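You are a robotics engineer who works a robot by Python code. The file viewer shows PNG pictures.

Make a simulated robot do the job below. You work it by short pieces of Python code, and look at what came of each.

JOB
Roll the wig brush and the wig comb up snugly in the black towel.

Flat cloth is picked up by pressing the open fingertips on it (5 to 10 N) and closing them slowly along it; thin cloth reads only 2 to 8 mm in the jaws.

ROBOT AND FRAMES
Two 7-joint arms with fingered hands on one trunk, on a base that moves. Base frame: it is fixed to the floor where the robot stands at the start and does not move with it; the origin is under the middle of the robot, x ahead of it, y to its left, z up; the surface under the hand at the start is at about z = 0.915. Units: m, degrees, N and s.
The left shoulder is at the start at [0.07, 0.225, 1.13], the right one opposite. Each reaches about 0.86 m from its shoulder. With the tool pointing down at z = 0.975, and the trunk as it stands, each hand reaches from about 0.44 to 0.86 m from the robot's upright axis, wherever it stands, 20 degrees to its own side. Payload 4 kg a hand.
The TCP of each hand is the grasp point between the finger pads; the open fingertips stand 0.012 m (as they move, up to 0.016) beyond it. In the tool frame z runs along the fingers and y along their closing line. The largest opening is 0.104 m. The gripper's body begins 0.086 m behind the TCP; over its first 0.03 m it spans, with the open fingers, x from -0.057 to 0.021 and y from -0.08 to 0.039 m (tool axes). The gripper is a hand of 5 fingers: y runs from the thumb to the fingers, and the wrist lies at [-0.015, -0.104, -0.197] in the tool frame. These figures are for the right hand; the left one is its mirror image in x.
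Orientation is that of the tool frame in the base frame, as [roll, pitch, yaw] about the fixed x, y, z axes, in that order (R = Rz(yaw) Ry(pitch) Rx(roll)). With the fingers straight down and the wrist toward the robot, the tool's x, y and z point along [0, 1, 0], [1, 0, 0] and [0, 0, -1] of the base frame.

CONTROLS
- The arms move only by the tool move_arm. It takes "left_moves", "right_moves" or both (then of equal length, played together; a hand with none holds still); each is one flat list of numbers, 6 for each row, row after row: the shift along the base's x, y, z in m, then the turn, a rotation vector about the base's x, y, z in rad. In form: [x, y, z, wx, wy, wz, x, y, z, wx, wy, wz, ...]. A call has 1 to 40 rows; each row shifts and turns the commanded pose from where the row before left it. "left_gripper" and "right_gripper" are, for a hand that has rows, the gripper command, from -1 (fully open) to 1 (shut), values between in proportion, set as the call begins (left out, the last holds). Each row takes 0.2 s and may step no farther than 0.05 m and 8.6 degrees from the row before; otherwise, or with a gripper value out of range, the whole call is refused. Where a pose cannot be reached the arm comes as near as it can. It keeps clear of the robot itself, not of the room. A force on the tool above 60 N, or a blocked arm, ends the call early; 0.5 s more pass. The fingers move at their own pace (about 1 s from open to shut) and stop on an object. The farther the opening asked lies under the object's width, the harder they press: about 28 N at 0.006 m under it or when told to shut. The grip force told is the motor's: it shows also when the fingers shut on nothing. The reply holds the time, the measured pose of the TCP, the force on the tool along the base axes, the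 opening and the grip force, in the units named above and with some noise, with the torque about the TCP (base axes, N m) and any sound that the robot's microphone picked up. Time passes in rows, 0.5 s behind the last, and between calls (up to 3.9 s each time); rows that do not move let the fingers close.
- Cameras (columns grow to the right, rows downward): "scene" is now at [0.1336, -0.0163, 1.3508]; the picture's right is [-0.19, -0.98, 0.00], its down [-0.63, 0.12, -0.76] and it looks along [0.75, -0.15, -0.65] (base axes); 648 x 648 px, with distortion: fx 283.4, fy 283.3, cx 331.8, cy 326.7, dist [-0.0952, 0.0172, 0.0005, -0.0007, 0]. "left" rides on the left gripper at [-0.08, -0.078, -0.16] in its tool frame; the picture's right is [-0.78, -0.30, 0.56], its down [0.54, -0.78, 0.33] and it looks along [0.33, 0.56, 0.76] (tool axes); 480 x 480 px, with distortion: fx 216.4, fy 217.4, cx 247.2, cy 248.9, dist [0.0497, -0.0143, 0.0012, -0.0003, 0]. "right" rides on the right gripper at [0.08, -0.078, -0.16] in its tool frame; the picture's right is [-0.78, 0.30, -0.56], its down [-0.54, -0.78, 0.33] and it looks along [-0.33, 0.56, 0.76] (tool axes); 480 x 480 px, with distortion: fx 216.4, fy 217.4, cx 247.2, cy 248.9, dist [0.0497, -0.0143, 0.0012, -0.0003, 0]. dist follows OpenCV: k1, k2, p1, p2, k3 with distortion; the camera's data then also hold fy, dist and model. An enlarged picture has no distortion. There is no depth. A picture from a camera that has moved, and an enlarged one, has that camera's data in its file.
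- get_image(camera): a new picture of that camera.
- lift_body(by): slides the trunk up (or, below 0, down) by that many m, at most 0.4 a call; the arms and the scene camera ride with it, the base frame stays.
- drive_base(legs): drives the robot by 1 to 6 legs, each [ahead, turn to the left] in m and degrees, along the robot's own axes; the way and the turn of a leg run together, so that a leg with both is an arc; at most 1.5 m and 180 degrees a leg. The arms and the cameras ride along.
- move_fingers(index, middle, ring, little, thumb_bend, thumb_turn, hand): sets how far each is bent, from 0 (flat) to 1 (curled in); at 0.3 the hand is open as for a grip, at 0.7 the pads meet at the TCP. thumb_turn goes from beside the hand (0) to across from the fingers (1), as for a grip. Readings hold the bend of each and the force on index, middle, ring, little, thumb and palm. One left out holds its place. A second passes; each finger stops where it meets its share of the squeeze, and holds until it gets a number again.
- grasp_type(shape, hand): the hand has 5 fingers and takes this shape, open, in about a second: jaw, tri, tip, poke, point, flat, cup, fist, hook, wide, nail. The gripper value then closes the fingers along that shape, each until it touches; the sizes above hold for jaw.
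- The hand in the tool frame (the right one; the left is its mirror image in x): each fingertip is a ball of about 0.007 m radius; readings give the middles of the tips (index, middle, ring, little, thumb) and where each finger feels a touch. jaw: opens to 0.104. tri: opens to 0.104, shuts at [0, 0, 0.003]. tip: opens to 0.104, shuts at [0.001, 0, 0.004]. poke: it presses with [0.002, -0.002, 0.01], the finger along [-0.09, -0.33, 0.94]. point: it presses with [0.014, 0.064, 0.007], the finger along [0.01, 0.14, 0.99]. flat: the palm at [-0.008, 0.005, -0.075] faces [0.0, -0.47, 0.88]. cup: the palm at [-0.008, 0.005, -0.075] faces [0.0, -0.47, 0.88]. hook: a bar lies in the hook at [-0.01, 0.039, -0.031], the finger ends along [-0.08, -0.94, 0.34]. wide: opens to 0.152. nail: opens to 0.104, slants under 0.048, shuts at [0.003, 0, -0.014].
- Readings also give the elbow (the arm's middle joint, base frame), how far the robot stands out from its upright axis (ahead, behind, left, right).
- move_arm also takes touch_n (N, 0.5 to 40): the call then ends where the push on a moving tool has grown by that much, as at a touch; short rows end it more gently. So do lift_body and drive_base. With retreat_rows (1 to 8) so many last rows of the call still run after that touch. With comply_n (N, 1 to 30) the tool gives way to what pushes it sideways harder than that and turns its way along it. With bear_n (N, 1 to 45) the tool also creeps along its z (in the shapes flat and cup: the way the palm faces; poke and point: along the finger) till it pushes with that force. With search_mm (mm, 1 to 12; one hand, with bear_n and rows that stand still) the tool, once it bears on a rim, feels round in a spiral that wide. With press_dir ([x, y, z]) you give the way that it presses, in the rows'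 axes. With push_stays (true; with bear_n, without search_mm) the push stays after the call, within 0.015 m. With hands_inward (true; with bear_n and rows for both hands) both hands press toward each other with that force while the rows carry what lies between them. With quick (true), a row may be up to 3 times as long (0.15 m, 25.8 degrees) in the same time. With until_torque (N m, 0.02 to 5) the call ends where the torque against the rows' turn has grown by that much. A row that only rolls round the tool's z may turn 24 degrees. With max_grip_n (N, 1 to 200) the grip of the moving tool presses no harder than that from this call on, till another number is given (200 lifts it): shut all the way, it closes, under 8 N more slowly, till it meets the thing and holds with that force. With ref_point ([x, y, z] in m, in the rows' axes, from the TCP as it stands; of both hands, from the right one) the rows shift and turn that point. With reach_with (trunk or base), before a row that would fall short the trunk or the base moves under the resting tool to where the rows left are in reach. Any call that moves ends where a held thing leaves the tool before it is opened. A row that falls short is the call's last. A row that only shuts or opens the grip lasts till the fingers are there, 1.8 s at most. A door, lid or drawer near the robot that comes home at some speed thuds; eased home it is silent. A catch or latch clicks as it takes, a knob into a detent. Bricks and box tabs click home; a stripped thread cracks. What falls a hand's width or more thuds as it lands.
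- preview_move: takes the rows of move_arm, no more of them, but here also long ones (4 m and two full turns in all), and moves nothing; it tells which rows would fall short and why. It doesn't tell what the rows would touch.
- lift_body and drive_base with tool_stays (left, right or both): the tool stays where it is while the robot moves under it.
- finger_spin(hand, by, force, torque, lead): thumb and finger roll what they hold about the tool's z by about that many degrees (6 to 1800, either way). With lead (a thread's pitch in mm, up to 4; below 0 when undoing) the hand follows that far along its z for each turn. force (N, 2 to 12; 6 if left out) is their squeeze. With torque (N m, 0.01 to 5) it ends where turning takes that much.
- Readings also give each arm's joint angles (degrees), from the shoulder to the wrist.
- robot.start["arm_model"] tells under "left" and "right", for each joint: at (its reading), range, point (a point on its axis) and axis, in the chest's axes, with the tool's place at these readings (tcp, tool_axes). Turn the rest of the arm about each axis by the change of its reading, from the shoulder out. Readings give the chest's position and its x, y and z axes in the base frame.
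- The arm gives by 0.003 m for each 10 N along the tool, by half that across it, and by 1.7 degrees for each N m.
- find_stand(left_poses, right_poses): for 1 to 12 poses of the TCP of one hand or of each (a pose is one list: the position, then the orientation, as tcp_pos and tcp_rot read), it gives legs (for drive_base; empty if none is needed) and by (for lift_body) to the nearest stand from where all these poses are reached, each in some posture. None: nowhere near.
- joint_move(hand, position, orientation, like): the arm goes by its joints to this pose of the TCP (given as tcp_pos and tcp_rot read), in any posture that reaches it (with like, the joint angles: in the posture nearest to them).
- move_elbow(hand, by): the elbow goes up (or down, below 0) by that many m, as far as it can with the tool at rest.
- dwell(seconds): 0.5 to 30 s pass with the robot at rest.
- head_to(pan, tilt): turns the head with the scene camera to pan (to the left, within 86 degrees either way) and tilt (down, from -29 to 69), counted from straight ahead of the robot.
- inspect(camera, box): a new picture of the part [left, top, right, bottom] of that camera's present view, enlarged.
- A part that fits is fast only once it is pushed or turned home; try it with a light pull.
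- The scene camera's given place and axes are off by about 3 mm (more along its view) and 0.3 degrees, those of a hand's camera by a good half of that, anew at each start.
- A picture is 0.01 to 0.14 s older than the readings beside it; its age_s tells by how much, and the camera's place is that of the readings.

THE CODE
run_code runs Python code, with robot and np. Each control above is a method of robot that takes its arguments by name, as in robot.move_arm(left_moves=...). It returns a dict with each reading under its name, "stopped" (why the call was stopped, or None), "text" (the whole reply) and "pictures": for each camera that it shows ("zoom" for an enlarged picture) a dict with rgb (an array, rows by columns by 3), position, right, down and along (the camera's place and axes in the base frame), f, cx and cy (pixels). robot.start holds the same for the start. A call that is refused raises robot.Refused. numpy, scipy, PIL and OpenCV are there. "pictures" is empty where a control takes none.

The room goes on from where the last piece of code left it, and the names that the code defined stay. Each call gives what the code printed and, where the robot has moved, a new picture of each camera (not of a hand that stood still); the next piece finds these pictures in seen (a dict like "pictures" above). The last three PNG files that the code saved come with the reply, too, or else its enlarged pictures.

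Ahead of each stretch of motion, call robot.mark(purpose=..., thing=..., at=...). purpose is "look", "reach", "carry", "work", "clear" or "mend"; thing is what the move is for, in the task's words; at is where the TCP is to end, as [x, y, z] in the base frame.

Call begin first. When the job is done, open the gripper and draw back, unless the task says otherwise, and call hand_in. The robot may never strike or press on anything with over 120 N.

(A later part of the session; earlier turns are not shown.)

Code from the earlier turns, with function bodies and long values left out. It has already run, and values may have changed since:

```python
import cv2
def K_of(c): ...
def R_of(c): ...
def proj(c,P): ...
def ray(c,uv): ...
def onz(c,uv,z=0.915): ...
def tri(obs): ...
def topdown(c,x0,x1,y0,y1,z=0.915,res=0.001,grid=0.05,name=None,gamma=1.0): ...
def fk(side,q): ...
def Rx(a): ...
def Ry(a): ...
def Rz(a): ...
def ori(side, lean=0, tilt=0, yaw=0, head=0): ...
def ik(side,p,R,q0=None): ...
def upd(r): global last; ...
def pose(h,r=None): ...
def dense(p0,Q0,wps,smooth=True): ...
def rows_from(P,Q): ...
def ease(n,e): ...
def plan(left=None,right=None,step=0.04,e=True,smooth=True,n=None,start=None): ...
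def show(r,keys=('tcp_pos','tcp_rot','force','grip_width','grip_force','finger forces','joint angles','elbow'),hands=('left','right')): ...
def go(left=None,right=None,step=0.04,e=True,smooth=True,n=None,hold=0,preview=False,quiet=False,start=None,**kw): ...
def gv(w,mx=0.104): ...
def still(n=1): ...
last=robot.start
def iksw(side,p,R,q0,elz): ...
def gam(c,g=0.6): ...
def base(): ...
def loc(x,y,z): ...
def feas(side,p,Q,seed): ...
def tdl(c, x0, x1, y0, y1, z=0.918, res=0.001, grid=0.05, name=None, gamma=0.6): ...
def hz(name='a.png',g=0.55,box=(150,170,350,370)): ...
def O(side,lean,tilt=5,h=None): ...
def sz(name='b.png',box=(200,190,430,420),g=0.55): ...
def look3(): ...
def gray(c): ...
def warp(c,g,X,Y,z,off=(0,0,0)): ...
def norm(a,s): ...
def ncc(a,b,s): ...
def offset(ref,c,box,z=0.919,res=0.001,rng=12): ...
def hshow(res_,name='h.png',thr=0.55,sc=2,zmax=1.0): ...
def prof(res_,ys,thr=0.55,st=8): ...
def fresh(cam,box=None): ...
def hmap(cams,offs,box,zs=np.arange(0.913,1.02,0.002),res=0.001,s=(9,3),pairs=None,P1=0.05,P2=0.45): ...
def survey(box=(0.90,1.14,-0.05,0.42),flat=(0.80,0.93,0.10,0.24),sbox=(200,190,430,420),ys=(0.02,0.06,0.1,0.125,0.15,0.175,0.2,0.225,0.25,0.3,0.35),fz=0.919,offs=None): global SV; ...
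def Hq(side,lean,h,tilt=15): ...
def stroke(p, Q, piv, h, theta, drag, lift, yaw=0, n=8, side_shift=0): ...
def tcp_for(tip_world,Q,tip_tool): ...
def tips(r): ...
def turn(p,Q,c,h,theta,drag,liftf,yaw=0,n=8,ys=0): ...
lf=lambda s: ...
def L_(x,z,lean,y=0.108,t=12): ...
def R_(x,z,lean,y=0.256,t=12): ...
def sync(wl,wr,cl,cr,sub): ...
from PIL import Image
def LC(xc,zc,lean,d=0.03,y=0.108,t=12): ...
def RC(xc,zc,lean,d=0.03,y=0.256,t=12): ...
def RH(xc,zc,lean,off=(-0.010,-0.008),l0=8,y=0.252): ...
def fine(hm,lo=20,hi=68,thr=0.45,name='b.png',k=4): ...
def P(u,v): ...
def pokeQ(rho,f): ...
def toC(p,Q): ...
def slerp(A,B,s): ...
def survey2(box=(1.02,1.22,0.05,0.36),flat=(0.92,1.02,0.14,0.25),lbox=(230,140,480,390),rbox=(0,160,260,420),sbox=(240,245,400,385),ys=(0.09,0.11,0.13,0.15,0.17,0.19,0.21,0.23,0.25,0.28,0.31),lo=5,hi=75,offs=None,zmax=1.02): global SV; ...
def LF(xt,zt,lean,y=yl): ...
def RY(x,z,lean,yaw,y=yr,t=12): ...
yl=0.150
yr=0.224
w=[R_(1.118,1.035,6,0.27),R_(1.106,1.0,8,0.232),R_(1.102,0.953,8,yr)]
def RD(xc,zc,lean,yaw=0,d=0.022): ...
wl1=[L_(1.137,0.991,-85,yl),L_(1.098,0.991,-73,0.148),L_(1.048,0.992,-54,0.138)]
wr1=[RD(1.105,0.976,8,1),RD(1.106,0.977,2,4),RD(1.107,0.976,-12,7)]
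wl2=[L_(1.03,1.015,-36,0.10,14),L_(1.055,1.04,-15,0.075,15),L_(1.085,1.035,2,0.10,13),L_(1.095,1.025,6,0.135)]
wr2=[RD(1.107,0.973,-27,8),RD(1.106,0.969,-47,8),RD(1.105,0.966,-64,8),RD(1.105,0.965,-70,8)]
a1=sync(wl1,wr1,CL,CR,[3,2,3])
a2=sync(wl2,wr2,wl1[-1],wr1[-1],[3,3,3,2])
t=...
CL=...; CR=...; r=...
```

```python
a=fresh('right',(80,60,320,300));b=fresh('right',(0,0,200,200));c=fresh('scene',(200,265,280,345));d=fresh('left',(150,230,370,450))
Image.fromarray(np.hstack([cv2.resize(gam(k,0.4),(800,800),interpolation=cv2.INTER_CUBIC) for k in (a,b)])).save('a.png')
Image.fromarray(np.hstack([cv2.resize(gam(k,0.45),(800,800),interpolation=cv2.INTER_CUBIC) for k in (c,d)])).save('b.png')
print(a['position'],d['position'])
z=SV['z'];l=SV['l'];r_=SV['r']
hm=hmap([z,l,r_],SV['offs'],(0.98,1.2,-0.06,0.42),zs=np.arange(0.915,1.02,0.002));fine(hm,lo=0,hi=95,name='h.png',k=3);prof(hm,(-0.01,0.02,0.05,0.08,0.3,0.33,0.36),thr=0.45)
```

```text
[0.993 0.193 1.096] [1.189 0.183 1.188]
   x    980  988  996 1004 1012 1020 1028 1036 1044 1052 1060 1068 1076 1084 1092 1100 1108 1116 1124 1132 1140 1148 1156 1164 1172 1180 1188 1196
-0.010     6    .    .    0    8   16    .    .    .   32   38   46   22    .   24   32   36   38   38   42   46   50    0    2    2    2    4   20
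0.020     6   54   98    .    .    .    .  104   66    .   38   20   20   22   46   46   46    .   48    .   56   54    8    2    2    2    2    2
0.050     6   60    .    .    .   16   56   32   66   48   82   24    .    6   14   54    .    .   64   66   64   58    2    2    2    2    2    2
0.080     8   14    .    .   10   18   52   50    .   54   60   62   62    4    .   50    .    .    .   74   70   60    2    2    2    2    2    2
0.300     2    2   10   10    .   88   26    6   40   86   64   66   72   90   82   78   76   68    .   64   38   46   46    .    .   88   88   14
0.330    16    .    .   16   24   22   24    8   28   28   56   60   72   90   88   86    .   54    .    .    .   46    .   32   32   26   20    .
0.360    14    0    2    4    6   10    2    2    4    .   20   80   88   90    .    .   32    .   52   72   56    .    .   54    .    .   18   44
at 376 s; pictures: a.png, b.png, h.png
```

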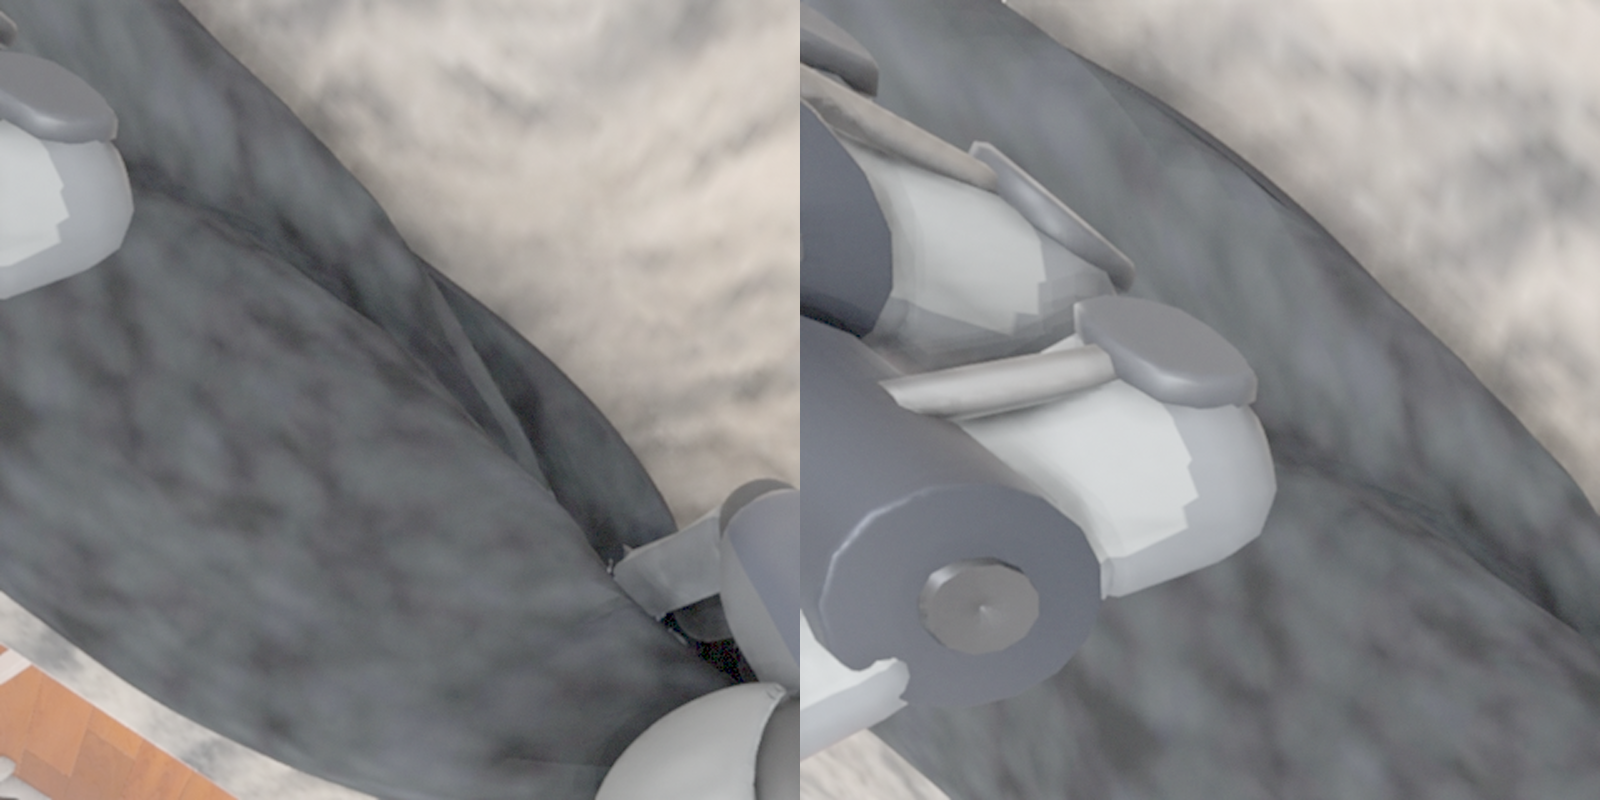

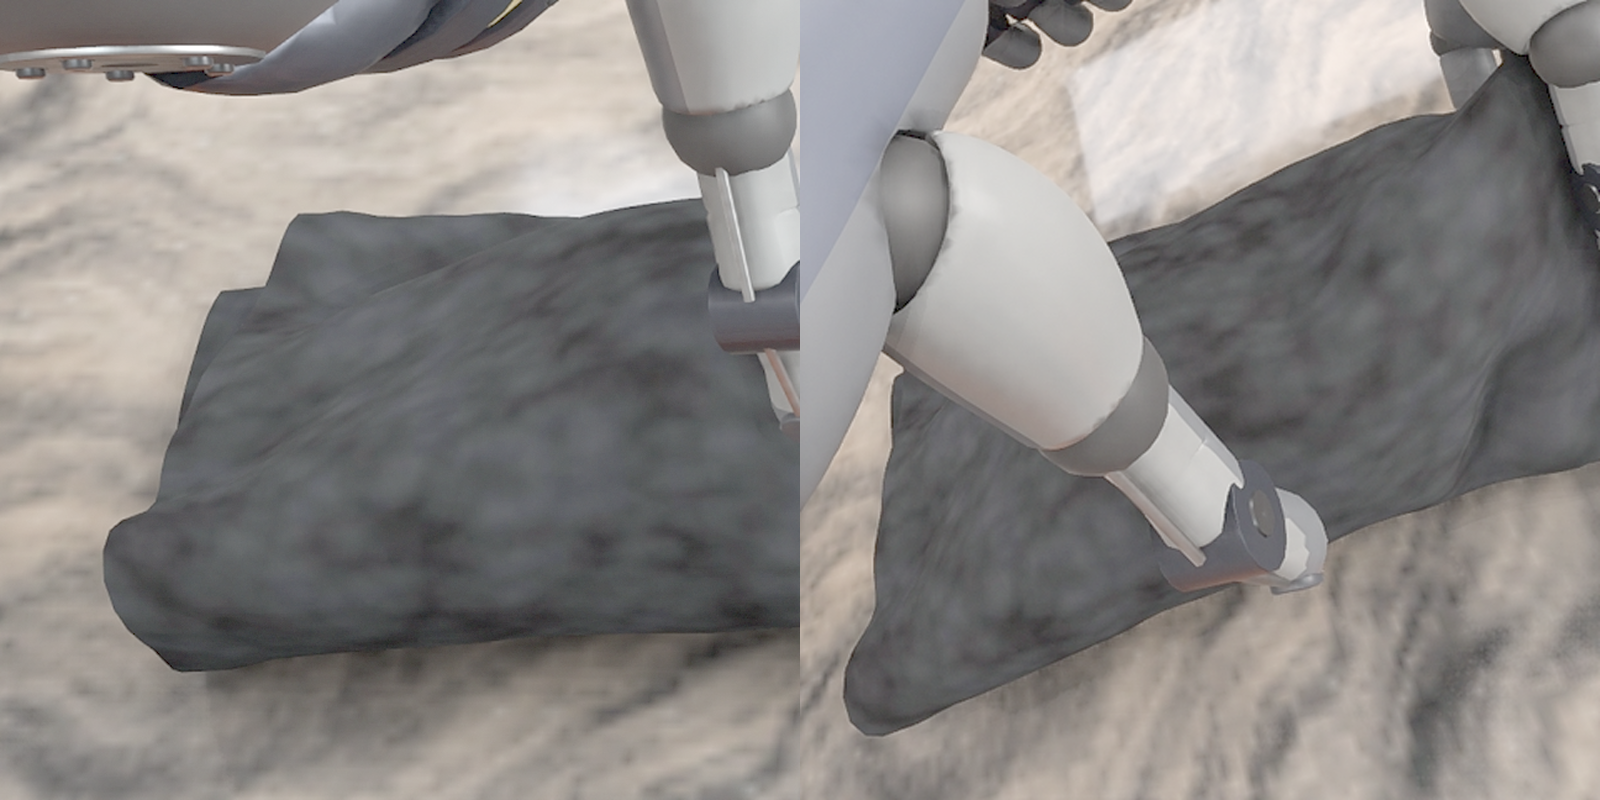

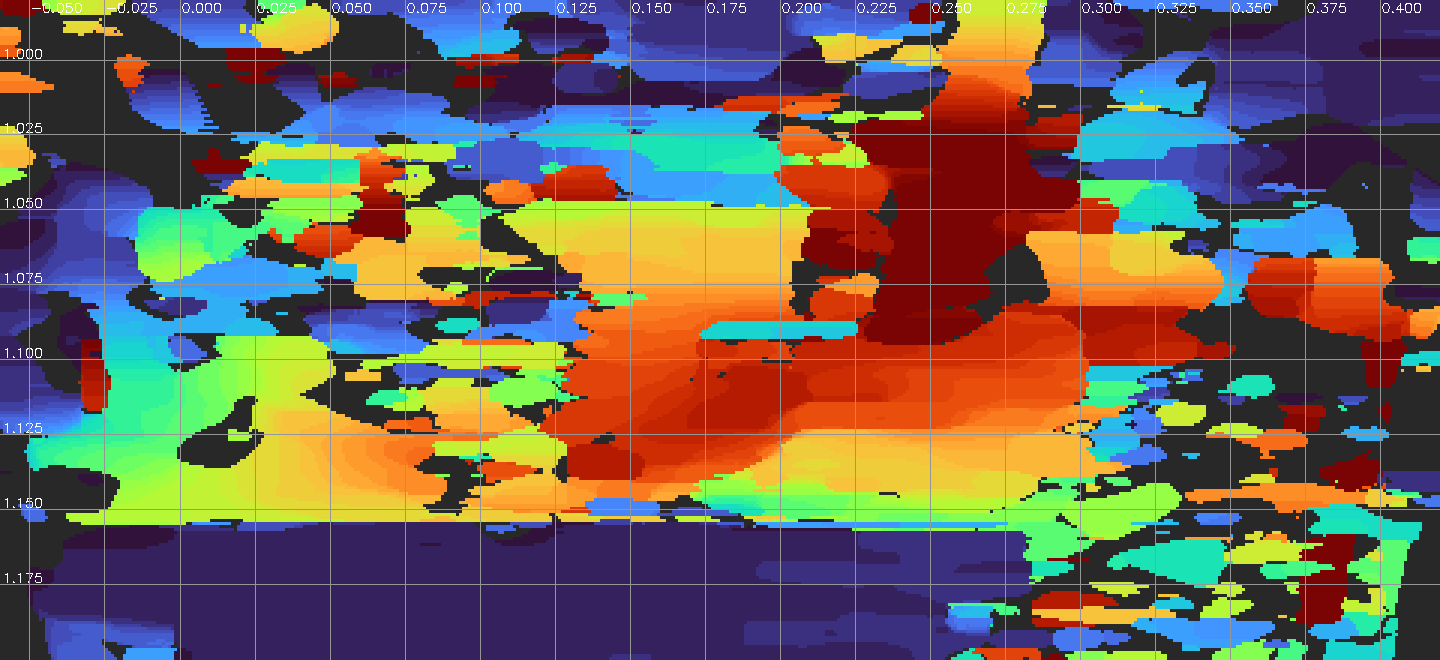

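```python
yl=0.148
w1=L_(1.098,0.99,6,0.145);w2=L_(1.099,0.953,6,yl)
robot.mark(purpose='reach',thing='towel roll (at the brush head)',at=[1.099,yl,0.953])
r=go(left=[w1,w2],start={'left':CL},step=0.02,left_gripper=gv(0.127,0.152),quiet=True);CL=w2;show(r);tips(r)
if not r['stopped']:
    r=upd(robot.move_arm(left_moves=still(9),left_gripper=gv(0.062,0.152),max_grip_n=12));show(r);tips(r);print(r['left_fingertips'])
    hz('a.png',0.45,box=(60,60,400,400));z=sz('b.png',box=(200,215,420,435),g=0.5)
```

```text
t 377.5 stopped: None
left {'tcp_pos': [1.1004, 0.1488, 0.9529], 'tcp_rot': [173.9, 11.7, -91.4], 'force': [-0.4, 0.4, 0.4], 'grip_width': 0.1273, 'grip_force': 0.0, 'finger forces': [0.0, 0.1, 0.1, 0.1, 0.0, 0.1], 'joint angles': [88.3, 42.0, -104.0, 124.2, 34.9, -69.1, 102.3], 'elbow': [1.2648, -0.2053, 1.1988]}
right {'tcp_pos': [1.1226, 0.2242, 0.9583], 'tcp_rot': [-108.8, -11.7, -98.9], 'force': [-1.1, 0.2, 3.9], 'grip_width': 0.0205, 'grip_force': 1.1, 'finger forces': [0.0, 0.0, 0.1, 0.0, 0.0, 0.0], 'joint angles': [79.4, 8.7, -87.8, 51.3, -65.7, 98.6, -133.3], 'elbow': [1.2251, 0.4794, 1.1533]}
  > left joints allow a turn about the tool's z of: [60.0, -90.0]
left tips [[1.031, 0.154, 0.965], [1.03, 0.137, 0.961], [1.03, 0.12, 0.961], [1.039, 0.103, 0.974], [1.171, 0.148, 0.95]]
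right tips [[1.119, 0.215, 0.941], [1.122, 0.232, 0.942], [1.123, 0.249, 0.939], [1.112, 0.266, 0.94], [1.133, 0.226, 0.974]]
t 380.2 stopped: None
left {'tcp_pos': [1.1004, 0.149, 0.9528], 'tcp_rot': [173.8, 11.7, -91.4], 'force': [-0.3, 0.0, -0.5], 'grip_width': 0.0681, 'grip_force': 11.3, 'finger forces': [0.1, 0.1, 0.0, 0.0, 0.1, 0.0], 'joint angles': [88.2, 41.9, -104.0, 124.3, 34.9, -69.1, 102.4], 'elbow': [1.2648, -0.2053, 1.1988]}
right {'tcp_pos': [1.1226, 0.2242, 0.9584], 'tcp_rot': [-108.7, -11.6, -98.8], 'force': [-1.6, 0.4, 3.7], 'grip_width': 0.0205, 'grip_force': 0.7, 'finger forces': [0.0, 0.0, 0.0, 0.0, 0.0, 0.0], 'joint angles': [79.4, 8.7, -87.8, 51.3, -65.7, 98.7, -133.4], 'elbow': [1.2251, 0.4794, 1.1533]}
  > left joints allow a turn about the tool's z of: [60.0, -90.0]
left tips [[1.061, 0.155, 0.954], [1.062, 0.139, 0.951], [1.065, 0.122, 0.951], [1.064, 0.105, 0.96], [1.145, 0.15, 0.946]]
right tips [[1.119, 0.215, 0.942], [1.122, 0.232, 0.942], [1.123, 0.249, 0.939], [1.112, 0.266, 0.94], [1.132, 0.226, 0.974]]
[[-0.0053, 0.039, 0.0037], [0.0109, 0.0383, 0.0036], [0.028, 0.0352, -0.0004], [0.0424, 0.0367, -0.0124], [-0.0006, -0.0451, 0.0026]]
at 381 s; pictures: scene, left, a.png, b.png
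```

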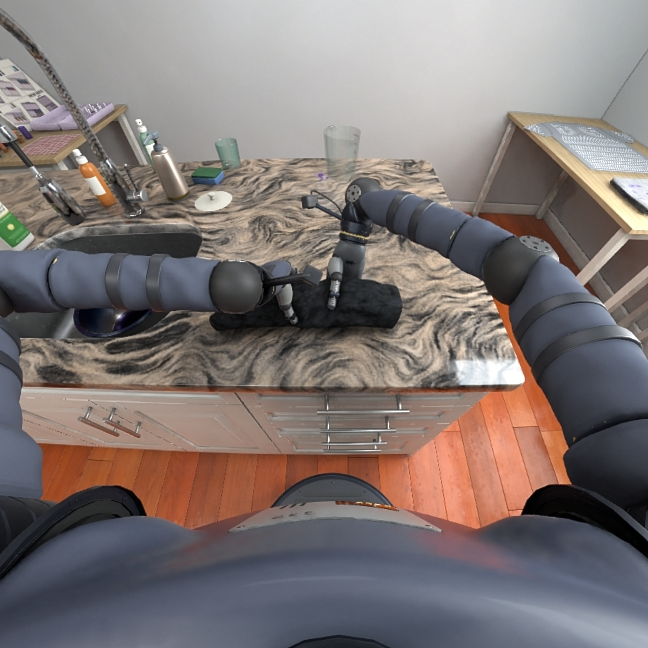

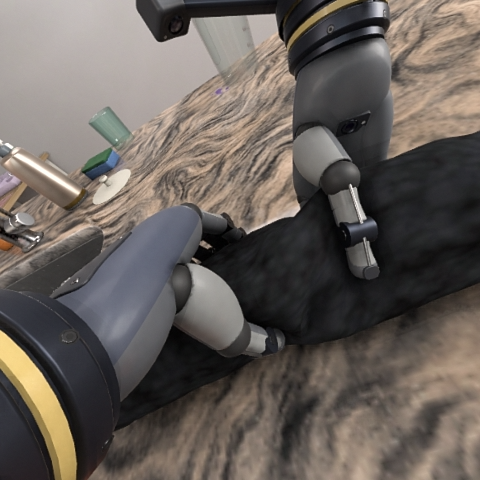

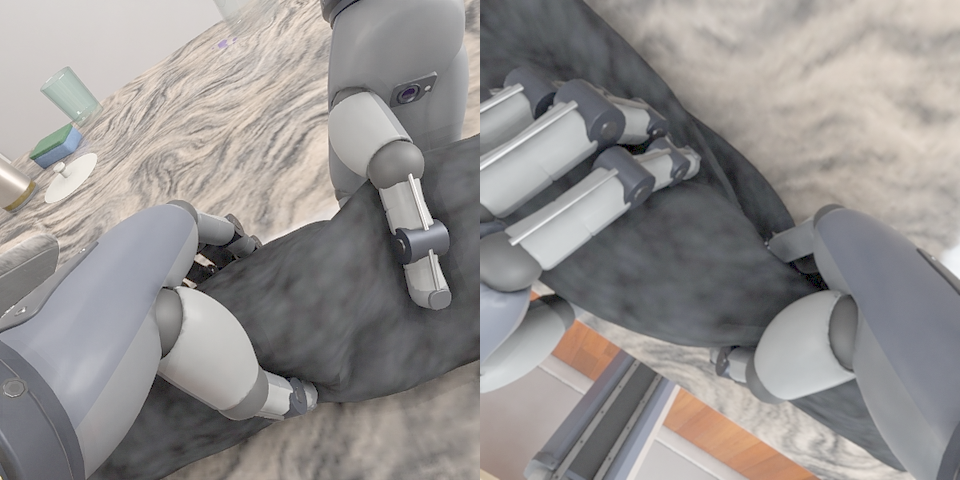

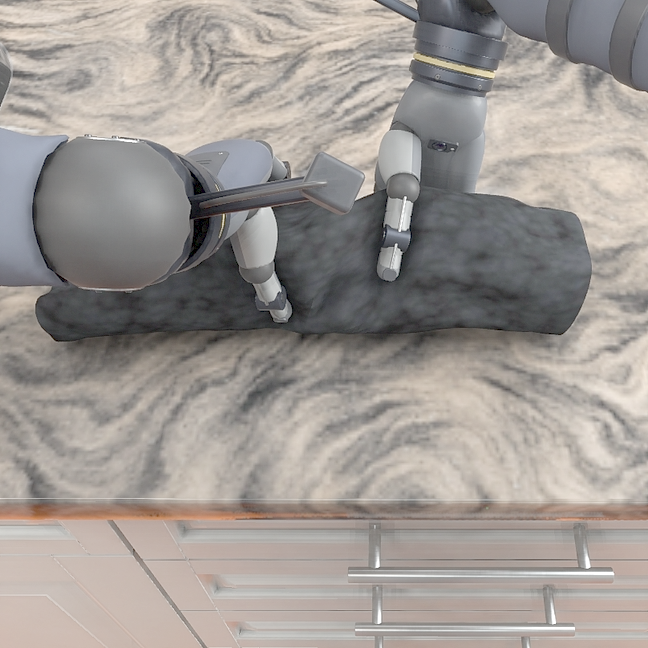

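```python
wr=[RY(1.122,0.981,-67,5,yr),RY(1.062,0.982,-52,0,0.234),RY(1.03,1.0,-36,0,0.262)]
wl=[L_(1.099,0.964,4,yl),L_(1.099,0.965,3,yl),L_(1.099,0.965,3,yl)]
a=sync(wl,wr,CL,CR,[3,4,3])
t=robot.preview_move(**a)['text'];print(t)
if 'every row' in t:
    robot.mark(purpose='clear',thing='towel roll (at the brush neck)',at=[float(v) for v in wr[-1][0]])
    r=upd(robot.move_arm(**a,right_gripper=gv(0.072,0.152)));show(r);CL,CR=wl[-1],wr[-1]
    if r['stopped']: CL,CR=pose('left'),pose('right')
    tips(r);print(r['left_fingertips'])
    a=fresh('right',(0,140,400,480));b=fresh('left',(200,140,480,420))
    Image.fromarray(np.hstack([cv2.resize(gam(k,0.42),(800,800),interpolation=cv2.INTER_CUBIC) for k in (b,a)])).save('a.png');z=sz('b.png',box=(200,215,420,435),g=0.5)
```

```text
every row is in reach
left fingertips at the last pose, as now bent (base frame): [[1.057, 0.155, 0.965], [1.059, 0.138, 0.962], [1.062, 0.121, 0.962], [1.061, 0.105, 0.971], [1.142, 0.149, 0.96]]
right fingertips at the last pose, as now bent (base frame): [[1.015, 0.256, 0.987], [1.02, 0.273, 0.987], [1.023, 0.29, 0.987], [1.015, 0.308, 0.994], [1.045, 0.262, 1.008]]
t 383.3 stopped: None
left {'tcp_pos': [1.0985, 0.148, 0.9662], 'tcp_rot': [176.9, 11.6, -90.8], 'force': [0.1, -0.1, -1.5], 'grip_width': 0.0666, 'grip_force': 11.9, 'finger forces': [0.1, 0.0, 0.0, 0.1, 0.0, 0.1], 'joint angles': [90.0, 41.9, -102.5, 122.8, 41.4, -68.6, 99.2], 'elbow': [1.2658, -0.207, 1.2091]}
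right {'tcp_pos': [1.0298, 0.2621, 0.9996], 'tcp_rot': [-143.3, -9.6, -97.1], 'force': [-0.7, -0.9, -1.3], 'grip_width': 0.0714, 'grip_force': 0.1, 'finger forces': [0.0, 0.0, 0.0, 0.1, 0.0, 0.0], 'joint angles': [90.9, 17.1, -91.2, 65.8, -83.3, 81.5, -126.9], 'elbow': [1.2318, 0.527, 1.2165]}
  > left joints allow a turn about the tool's z of: [50.0, -90.0]
  > right joints allow a turn about the tool's z of: [60.0, -40.0]
left tips [[1.059, 0.154, 0.966], [1.062, 0.138, 0.962], [1.065, 0.121, 0.963], [1.062, 0.104, 0.973], [1.144, 0.149, 0.961]]
right tips [[0.997, 0.255, 0.972], [0.999, 0.272, 0.969], [0.997, 0.29, 0.969], [0.992, 0.306, 0.976], [1.067, 0.262, 1.023]]
[[-0.0053, 0.039, 0.0037], [0.0111, 0.0361, 0.0037], [0.0278, 0.0337, -0.001], [0.0422, 0.0362, -0.0136], [-0.0011, -0.0452, 0.0026]]
at 383 s; pictures: scene, right, left, a.png, b.png
```

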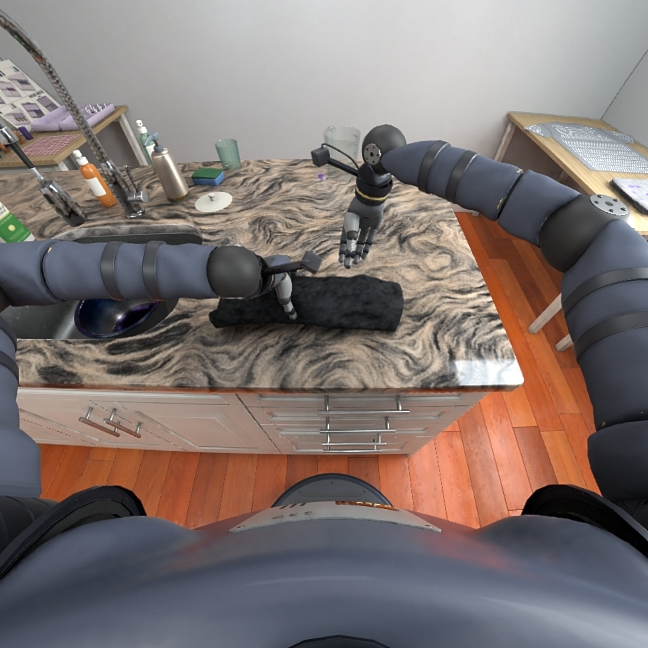

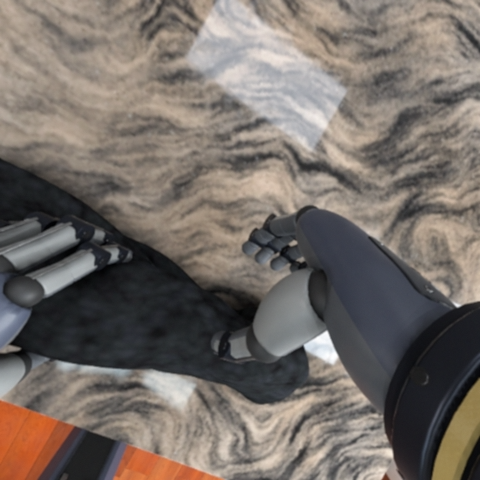

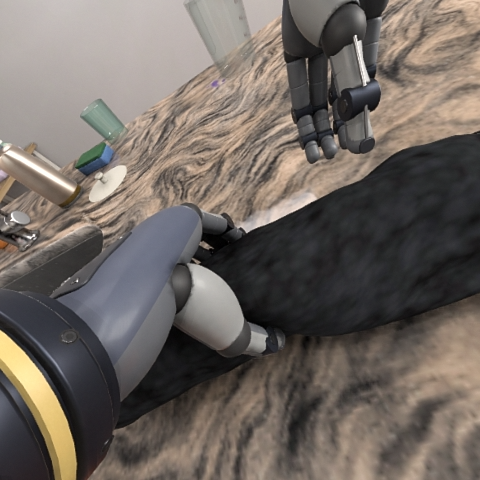

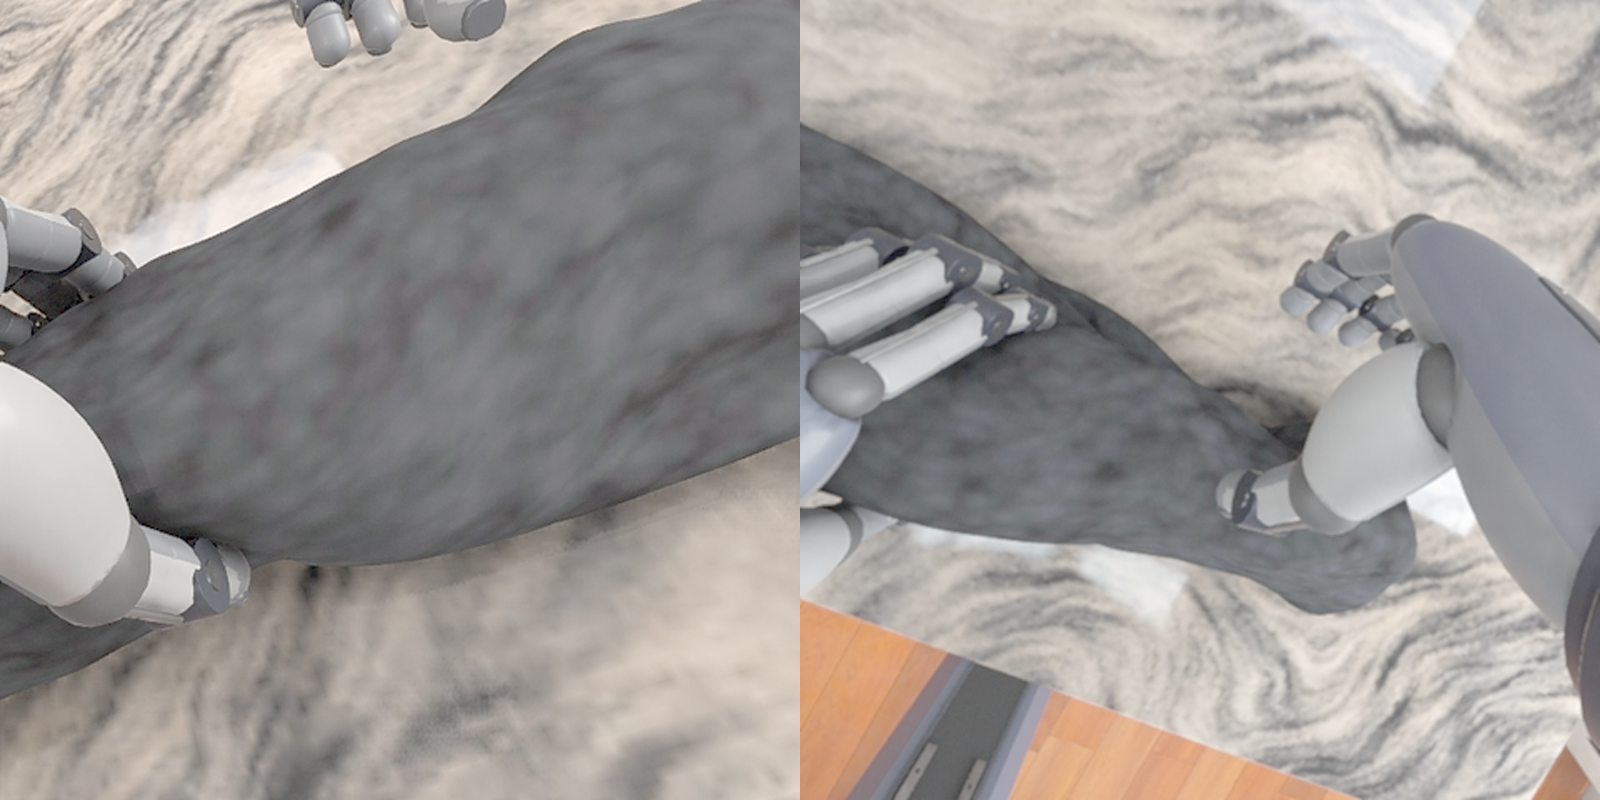

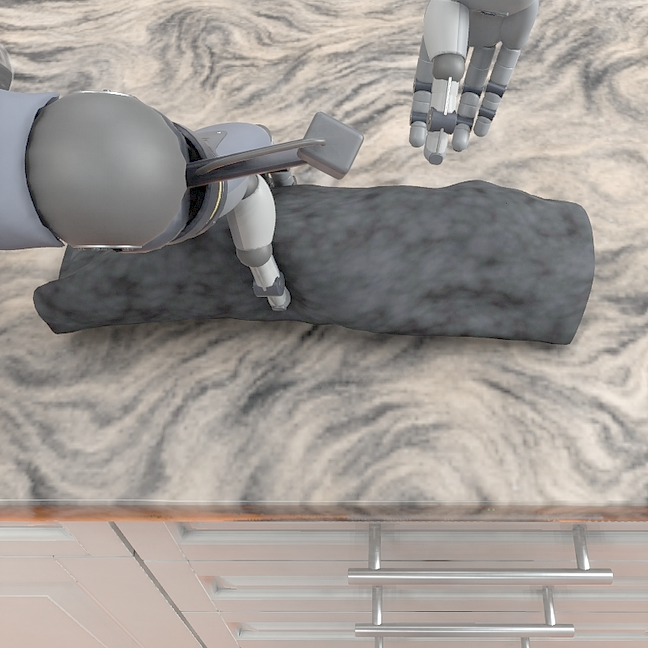

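```python
wl=[L_(1.094,0.961,-8,yl),L_(1.083,0.958,-24,yl),L_(1.073,0.958,-37,yl),L_(1.071,0.958,-39,yl)]
wr=[R_(1.025,1.02,-28,0.285),R_(1.04,1.045,-14,0.31),R_(1.07,1.05,-2,0.315),R_(1.08,1.05,2,0.315)]
a=sync(wl,wr,CL,CR,[2,3,2,1])
t=robot.preview_move(**a)['text'];print(t)
if 'every row' in t:
    robot.mark(purpose='work',thing='towel roll (roll onto its free end)',at=[float(v) for v in wl[-1][0]])
    r=upd(robot.move_arm(**a,right_gripper=gv(0.12,0.152)));show(r);CL,CR=wl[-1],wr[-1]
    if r['stopped']: CL,CR=pose('left'),pose('right')
    tips(r);print(r['left_fingertips'])
    survey2(offs=SV['offs'],hi=100,zmax=1.04,box=(0.97,1.19,0.08,0.40),lbox=(200,100,480,380),rbox=(0,160,280,440),sbox=(250,225,420,395),ys=(0.11,0.13,0.17,0.19,0.21,0.23,0.25,0.28,0.31,0.34))
```

```text
every row is in reach
left fingertips at the last pose, as now bent (base frame): [[1.04, 0.155, 0.932], [1.045, 0.138, 0.931], [1.047, 0.121, 0.933], [1.039, 0.104, 0.939], [1.106, 0.15, 0.985]]
right fingertips at the last pose, as now bent (base frame): [[1.036, 0.309, 1.049], [1.036, 0.326, 1.045], [1.035, 0.343, 1.046], [1.035, 0.36, 1.056], [1.123, 0.315, 1.046]]
t 385.5 stopped: None
left {'tcp_pos': [1.0683, 0.1487, 0.9592], 'tcp_rot': [-140.5, 9.2, -82.6], 'force': [0.6, 1.6, -0.4], 'grip_width': 0.0626, 'grip_force': 2.8, 'finger forces': [0.1, 0.1, 0.1, 0.0, 0.1, 0.1], 'joint angles': [89.1, 29.3, -96.1, 81.0, 97.0, -76.7, 59.9], 'elbow': [1.2278, -0.1439, 1.2066]}
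right {'tcp_pos': [1.0783, 0.3156, 1.0494], 'tcp_rot': [178.0, -12.1, -89.6], 'force': [-1.0, 0.0, -0.1], 'grip_width': 0.1198, 'grip_force': 0.1, 'finger forces': [0.0, 0.1, 0.0, 0.1, 0.1, 0.1], 'joint angles': [96.6, 43.5, -93.9, 117.8, -121.6, 67.8, -96.2], 'elbow': [1.3028, 0.6608, 1.2434]}
  > left joints allow a turn about the tool's z of: [110.0, -80.0]
  > right joints allow a turn about the tool's z of: [310.0, -50.0]
left tips [[1.04, 0.155, 0.933], [1.046, 0.138, 0.932], [1.047, 0.122, 0.935], [1.039, 0.105, 0.94], [1.104, 0.15, 0.985]]
right tips [[1.011, 0.31, 1.055], [1.011, 0.326, 1.048], [1.011, 0.344, 1.051], [1.015, 0.362, 1.066], [1.146, 0.317, 1.05]]
[[-0.0053, 0.039, 0.0037], [0.0116, 0.034, 0.0046], [0.0277, 0.0319, 0.0001], [0.0421, 0.035, -0.0121], [-0.0009, -0.0442, 0.0025]]
   x    970  978  986  994 1002 1010 1018 1026 1034 1042 1050 1058 1066 1074 1082 1090 1098 1106 1114 1122 1130 1138 1146 1154 1162 1170 1178 1186
0.110     .    7    .    .   58   61   61    1   27   81   76   52   40   52    .   21   22   10    1    0    3    .   18    6    .    0    .    .
0.130     9   12   18    4   99    .   43   13   30   30   60   51   33   40   49   25    .   66    3    3    3    6   25    .    0    .    .    .
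0.170    15    0    0  121  124   39   42   42   67   73   82   93   96   94   94   87   76   73    3    3    3    4    0    0    0    0    4    0
0.190    15    0    0    1   57    .   39   40   70   72   82   88   91   91   88   84   79   73   61    3    3    4    4    0    0    0    4    4
0.210    79    0    0    1   60   48   43   40   70   72   87   84   87   85   82   81   79   73   67   18    3    4    3    4    0    0    4    4
0.230     0    0    0    1   39   52   48   48   67   72   76   81   81   79   76   73   72   72   66   60    3    4    3    4    0    0    4    4
0.250     0    0    1   10   16   52   48   48   66   72   75   76   76   76   73   70   70   69   63   60    3    3    4    4    3    0    3    0
0.280     .    0    0   30   15   51   40   40   64   69   72   73   70   67   63   61   60   58   55   54   54   34    3    3    3    0    0    0
0.310     0    0    0   25   10   57   45   58   60   76   67   69   13   63   60   58   57   52   48   46   43   25    3    3    3    0    0    0
0.340     4    .    .   10    9   52    .   51   48   33   33   25   27   79   54   52   52   46   46   39   42    .    .    3    3    3    3    3
at 386 s; pictures: scene, right, left, h.png, b.png, a.png
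```

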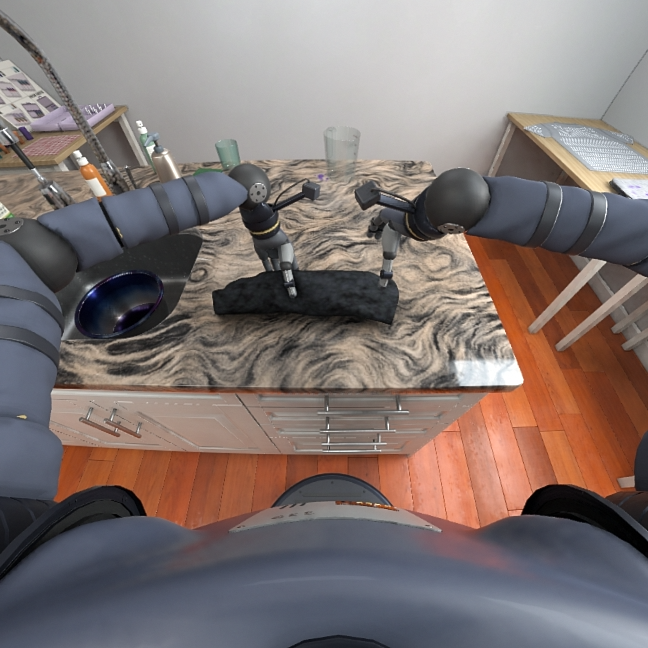

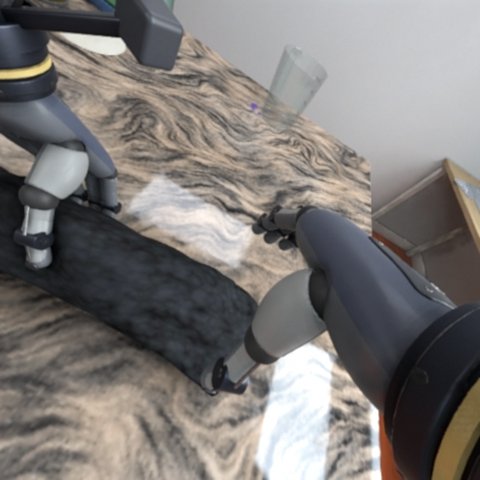

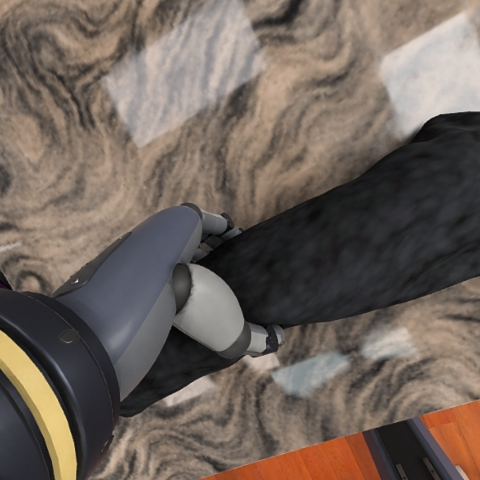

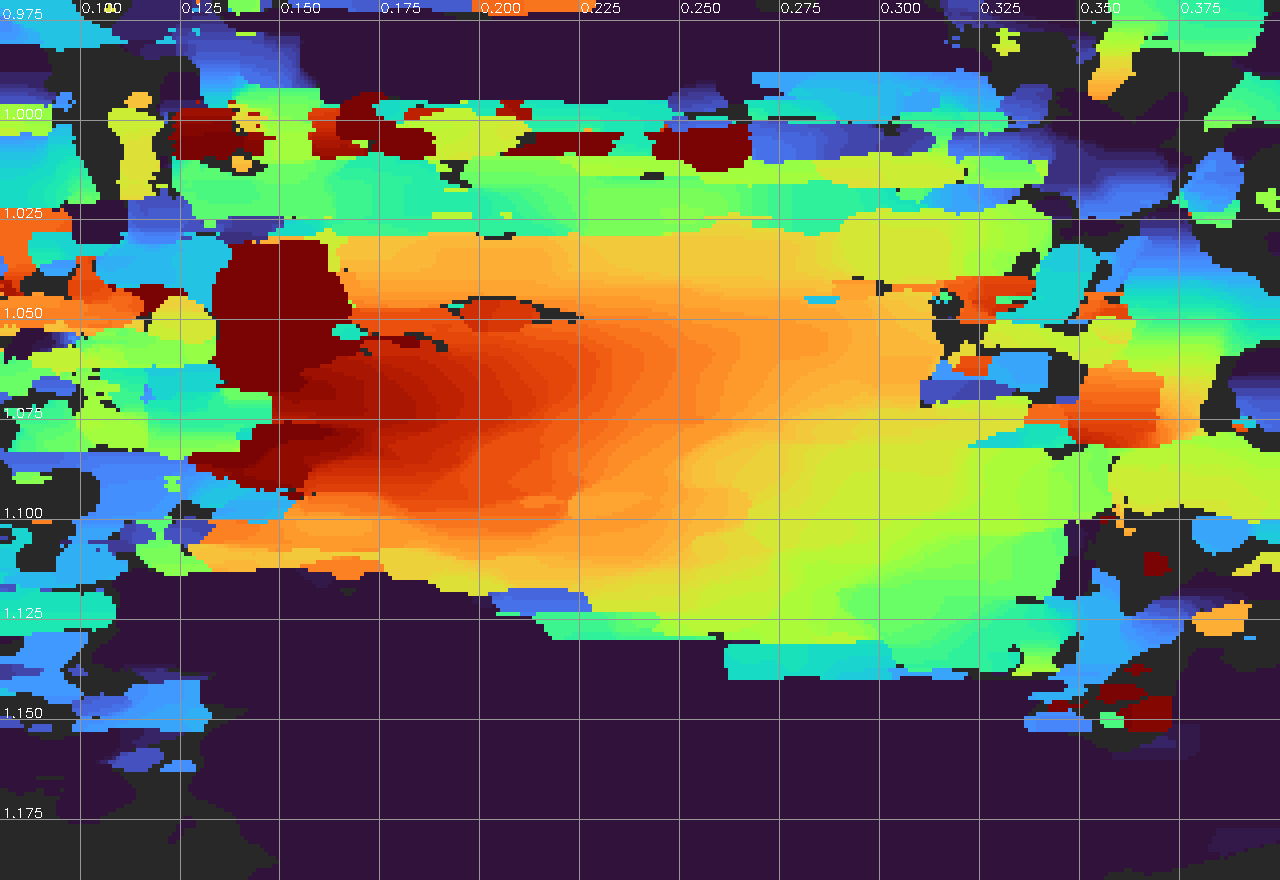

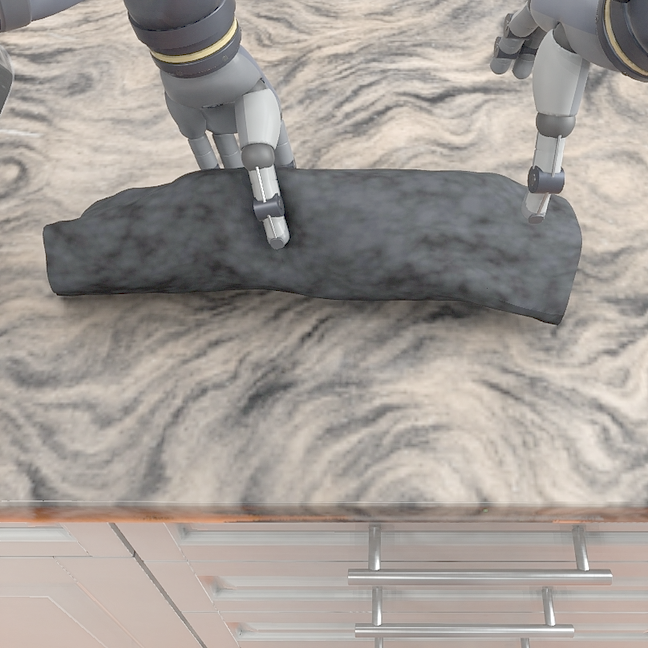

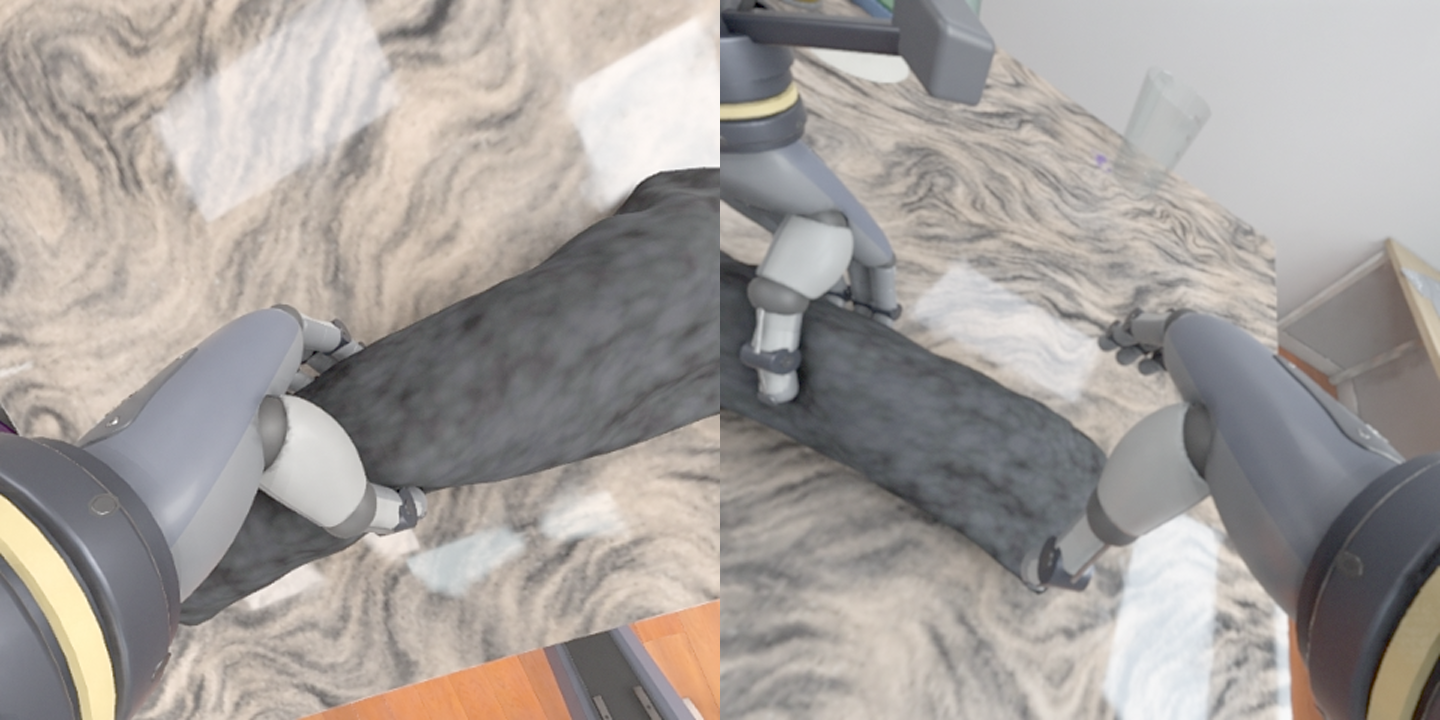

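```python
w=[L_(1.066,0.968,-33,yl),L_(1.065,0.98,-22,yl),L_(1.07,1.02,-8,0.13),L_(1.08,1.06,0,0.10)]
a=sync(w,[CR]*4,CL,CR,[2,2,2,2]);a.pop('right_moves')
robot.mark(purpose='clear',thing='towel roll',at=[float(v) for v in w[-1][0]])
r=upd(robot.move_arm(**a,left_gripper=gv(0.125,0.152)));show(r);CL=w[-1] if not r['stopped'] else pose('left')
z=fresh('scene',(200,215,420,435));l=fresh('left');r_=fresh('right')
hm=hmap([z,l,r_],SV['offs'],(0.96,1.2,-0.06,0.42),zs=np.arange(0.911,1.03,0.002));fine(hm,lo=0,hi=100,name='h.png',k=3);prof(hm,(-0.01,0.02,0.05,0.08,0.11,0.14,0.17,0.2,0.23,0.26,0.3,0.33,0.36),thr=0.45)
Image.fromarray(gam(z,0.5)).save('b.png');Image.fromarray(np.hstack([cv2.resize(gam(c,0.5),(720,720),interpolation=cv2.INTER_CUBIC) for c in (l,r_)])).save('a.png')
```

```text
t 388.5 stopped: None
left {'tcp_pos': [1.0799, 0.0991, 1.0591], 'tcp_rot': [179.8, 12.2, -90.2], 'force': [-0.1, -0.4, -0.2], 'grip_width': 0.1269, 'grip_force': 0.0, 'finger forces': [0.0, 0.0, 0.0, 0.1, 0.0, 0.0], 'joint angles': [102.4, 50.4, -97.3, 120.2, 64.0, -67.8, 82.8], 'elbow': [1.3058, -0.2427, 1.2567]}
right {'tcp_pos': [1.0787, 0.3156, 1.0498], 'tcp_rot': [178.0, -12.1, -89.6], 'force': [0.2, 0.2, -0.4], 'grip_width': 0.1198, 'grip_force': 0.0, 'finger forces': [0.1, 0.0, 0.0, 0.1, 0.1, 0.0], 'joint angles': [98.5, 43.4, -95.4, 117.6, -120.5, 67.1, -96.0], 'elbow': [1.3068, 0.6587, 1.2446]}
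  > left joints allow a turn about the tool's z of: [220.0, -110.0]
   x    960  968  976  984  992 1000 1008 1016 1024 1032 1040 1048 1056 1064 1072 1080 1088 1096 1104 1112 1120 1128 1136 1144 1152 1160 1168 1176 1184 1192
-0.010    38   12    .   76   82   88    .    .    .    .   66    .    4    .    .   76   74   68   -2   -2   -2   -4   -2    0   -2   -2   -2   -2   -2    0
0.020    40    4   -2   30   38   48    0    .    0    6   14   24    2    .    .   46    .   70    .    .    .  106    .   38   -2   -2   -2   -2   -2    0
0.050    -4    4   16   30   42   44   50    .    .    .   -4   24   52    .   66   64    .  110   -4    .    0    4    .   14    .   -2   -2   -2   -4   -4
0.080     0    4   14   30   44   58   52   82   78    .   -4    .   78   82    .   64   58   44    0    0    0    0    .   -2   -2   -2   -2   -2   -2   -2
0.110     2    2    4   14   28   44   54   78   74   84   92   90   90   86   84   76   68   60    0   -2   -2   -2   -2   -2   -2   -2   -2   -2   -2   -2
0.140     4    4    2    8   22   38   54   64   82   84   88   90   90   86   84   76   68   60   -2   -2   -2   -2   -2   -2   -2   -2   -2   -2   -2    0
0.170     0    0    0    0    0   14   28   44   60   78   82   86   86   80   76   72   66   60   50    0    0   -2   -4   -2   -2   -2    0    0    0    0
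0.200     4    4   -4   -2    2   14   26   44   56   66   78   78   78   76   74   72   64   62   58    0    2    0    2   -2    0    0    0    4    4    4
0.230     6   -4   -2   -2    8   14   26   46   50   62   64   64   66   66   68   66   64   62   58   52    0    0    2    2    0    0    0    4    4    4
0.260     0    2   -2    0    8   14   16   44   46   50   54   58   58   58   60   60   60   58   56   54   54    2    2    2    2    4    4    4    4    4
0.300     0    2    2   -4   -2    6   18   34   44   44   48   52   52   52   52   54   56   52   52   50   48    4    4    4    4    4    4    4    4    4
0.330     2    2    2   -4   -2    4   12   18   30   32   82   44   42   50   48   50   52   50   50   46   44   44   28   28    2    4    4    4    4    4
0.360     8   -2   -2   -4   -2    4    8   10   10    .   18   22   88    .   38   46   54    .    .    .    .    .    .    .    4    4    4    4    4    4
at 389 s; pictures: scene, left, h.png, b.png, a.png
```

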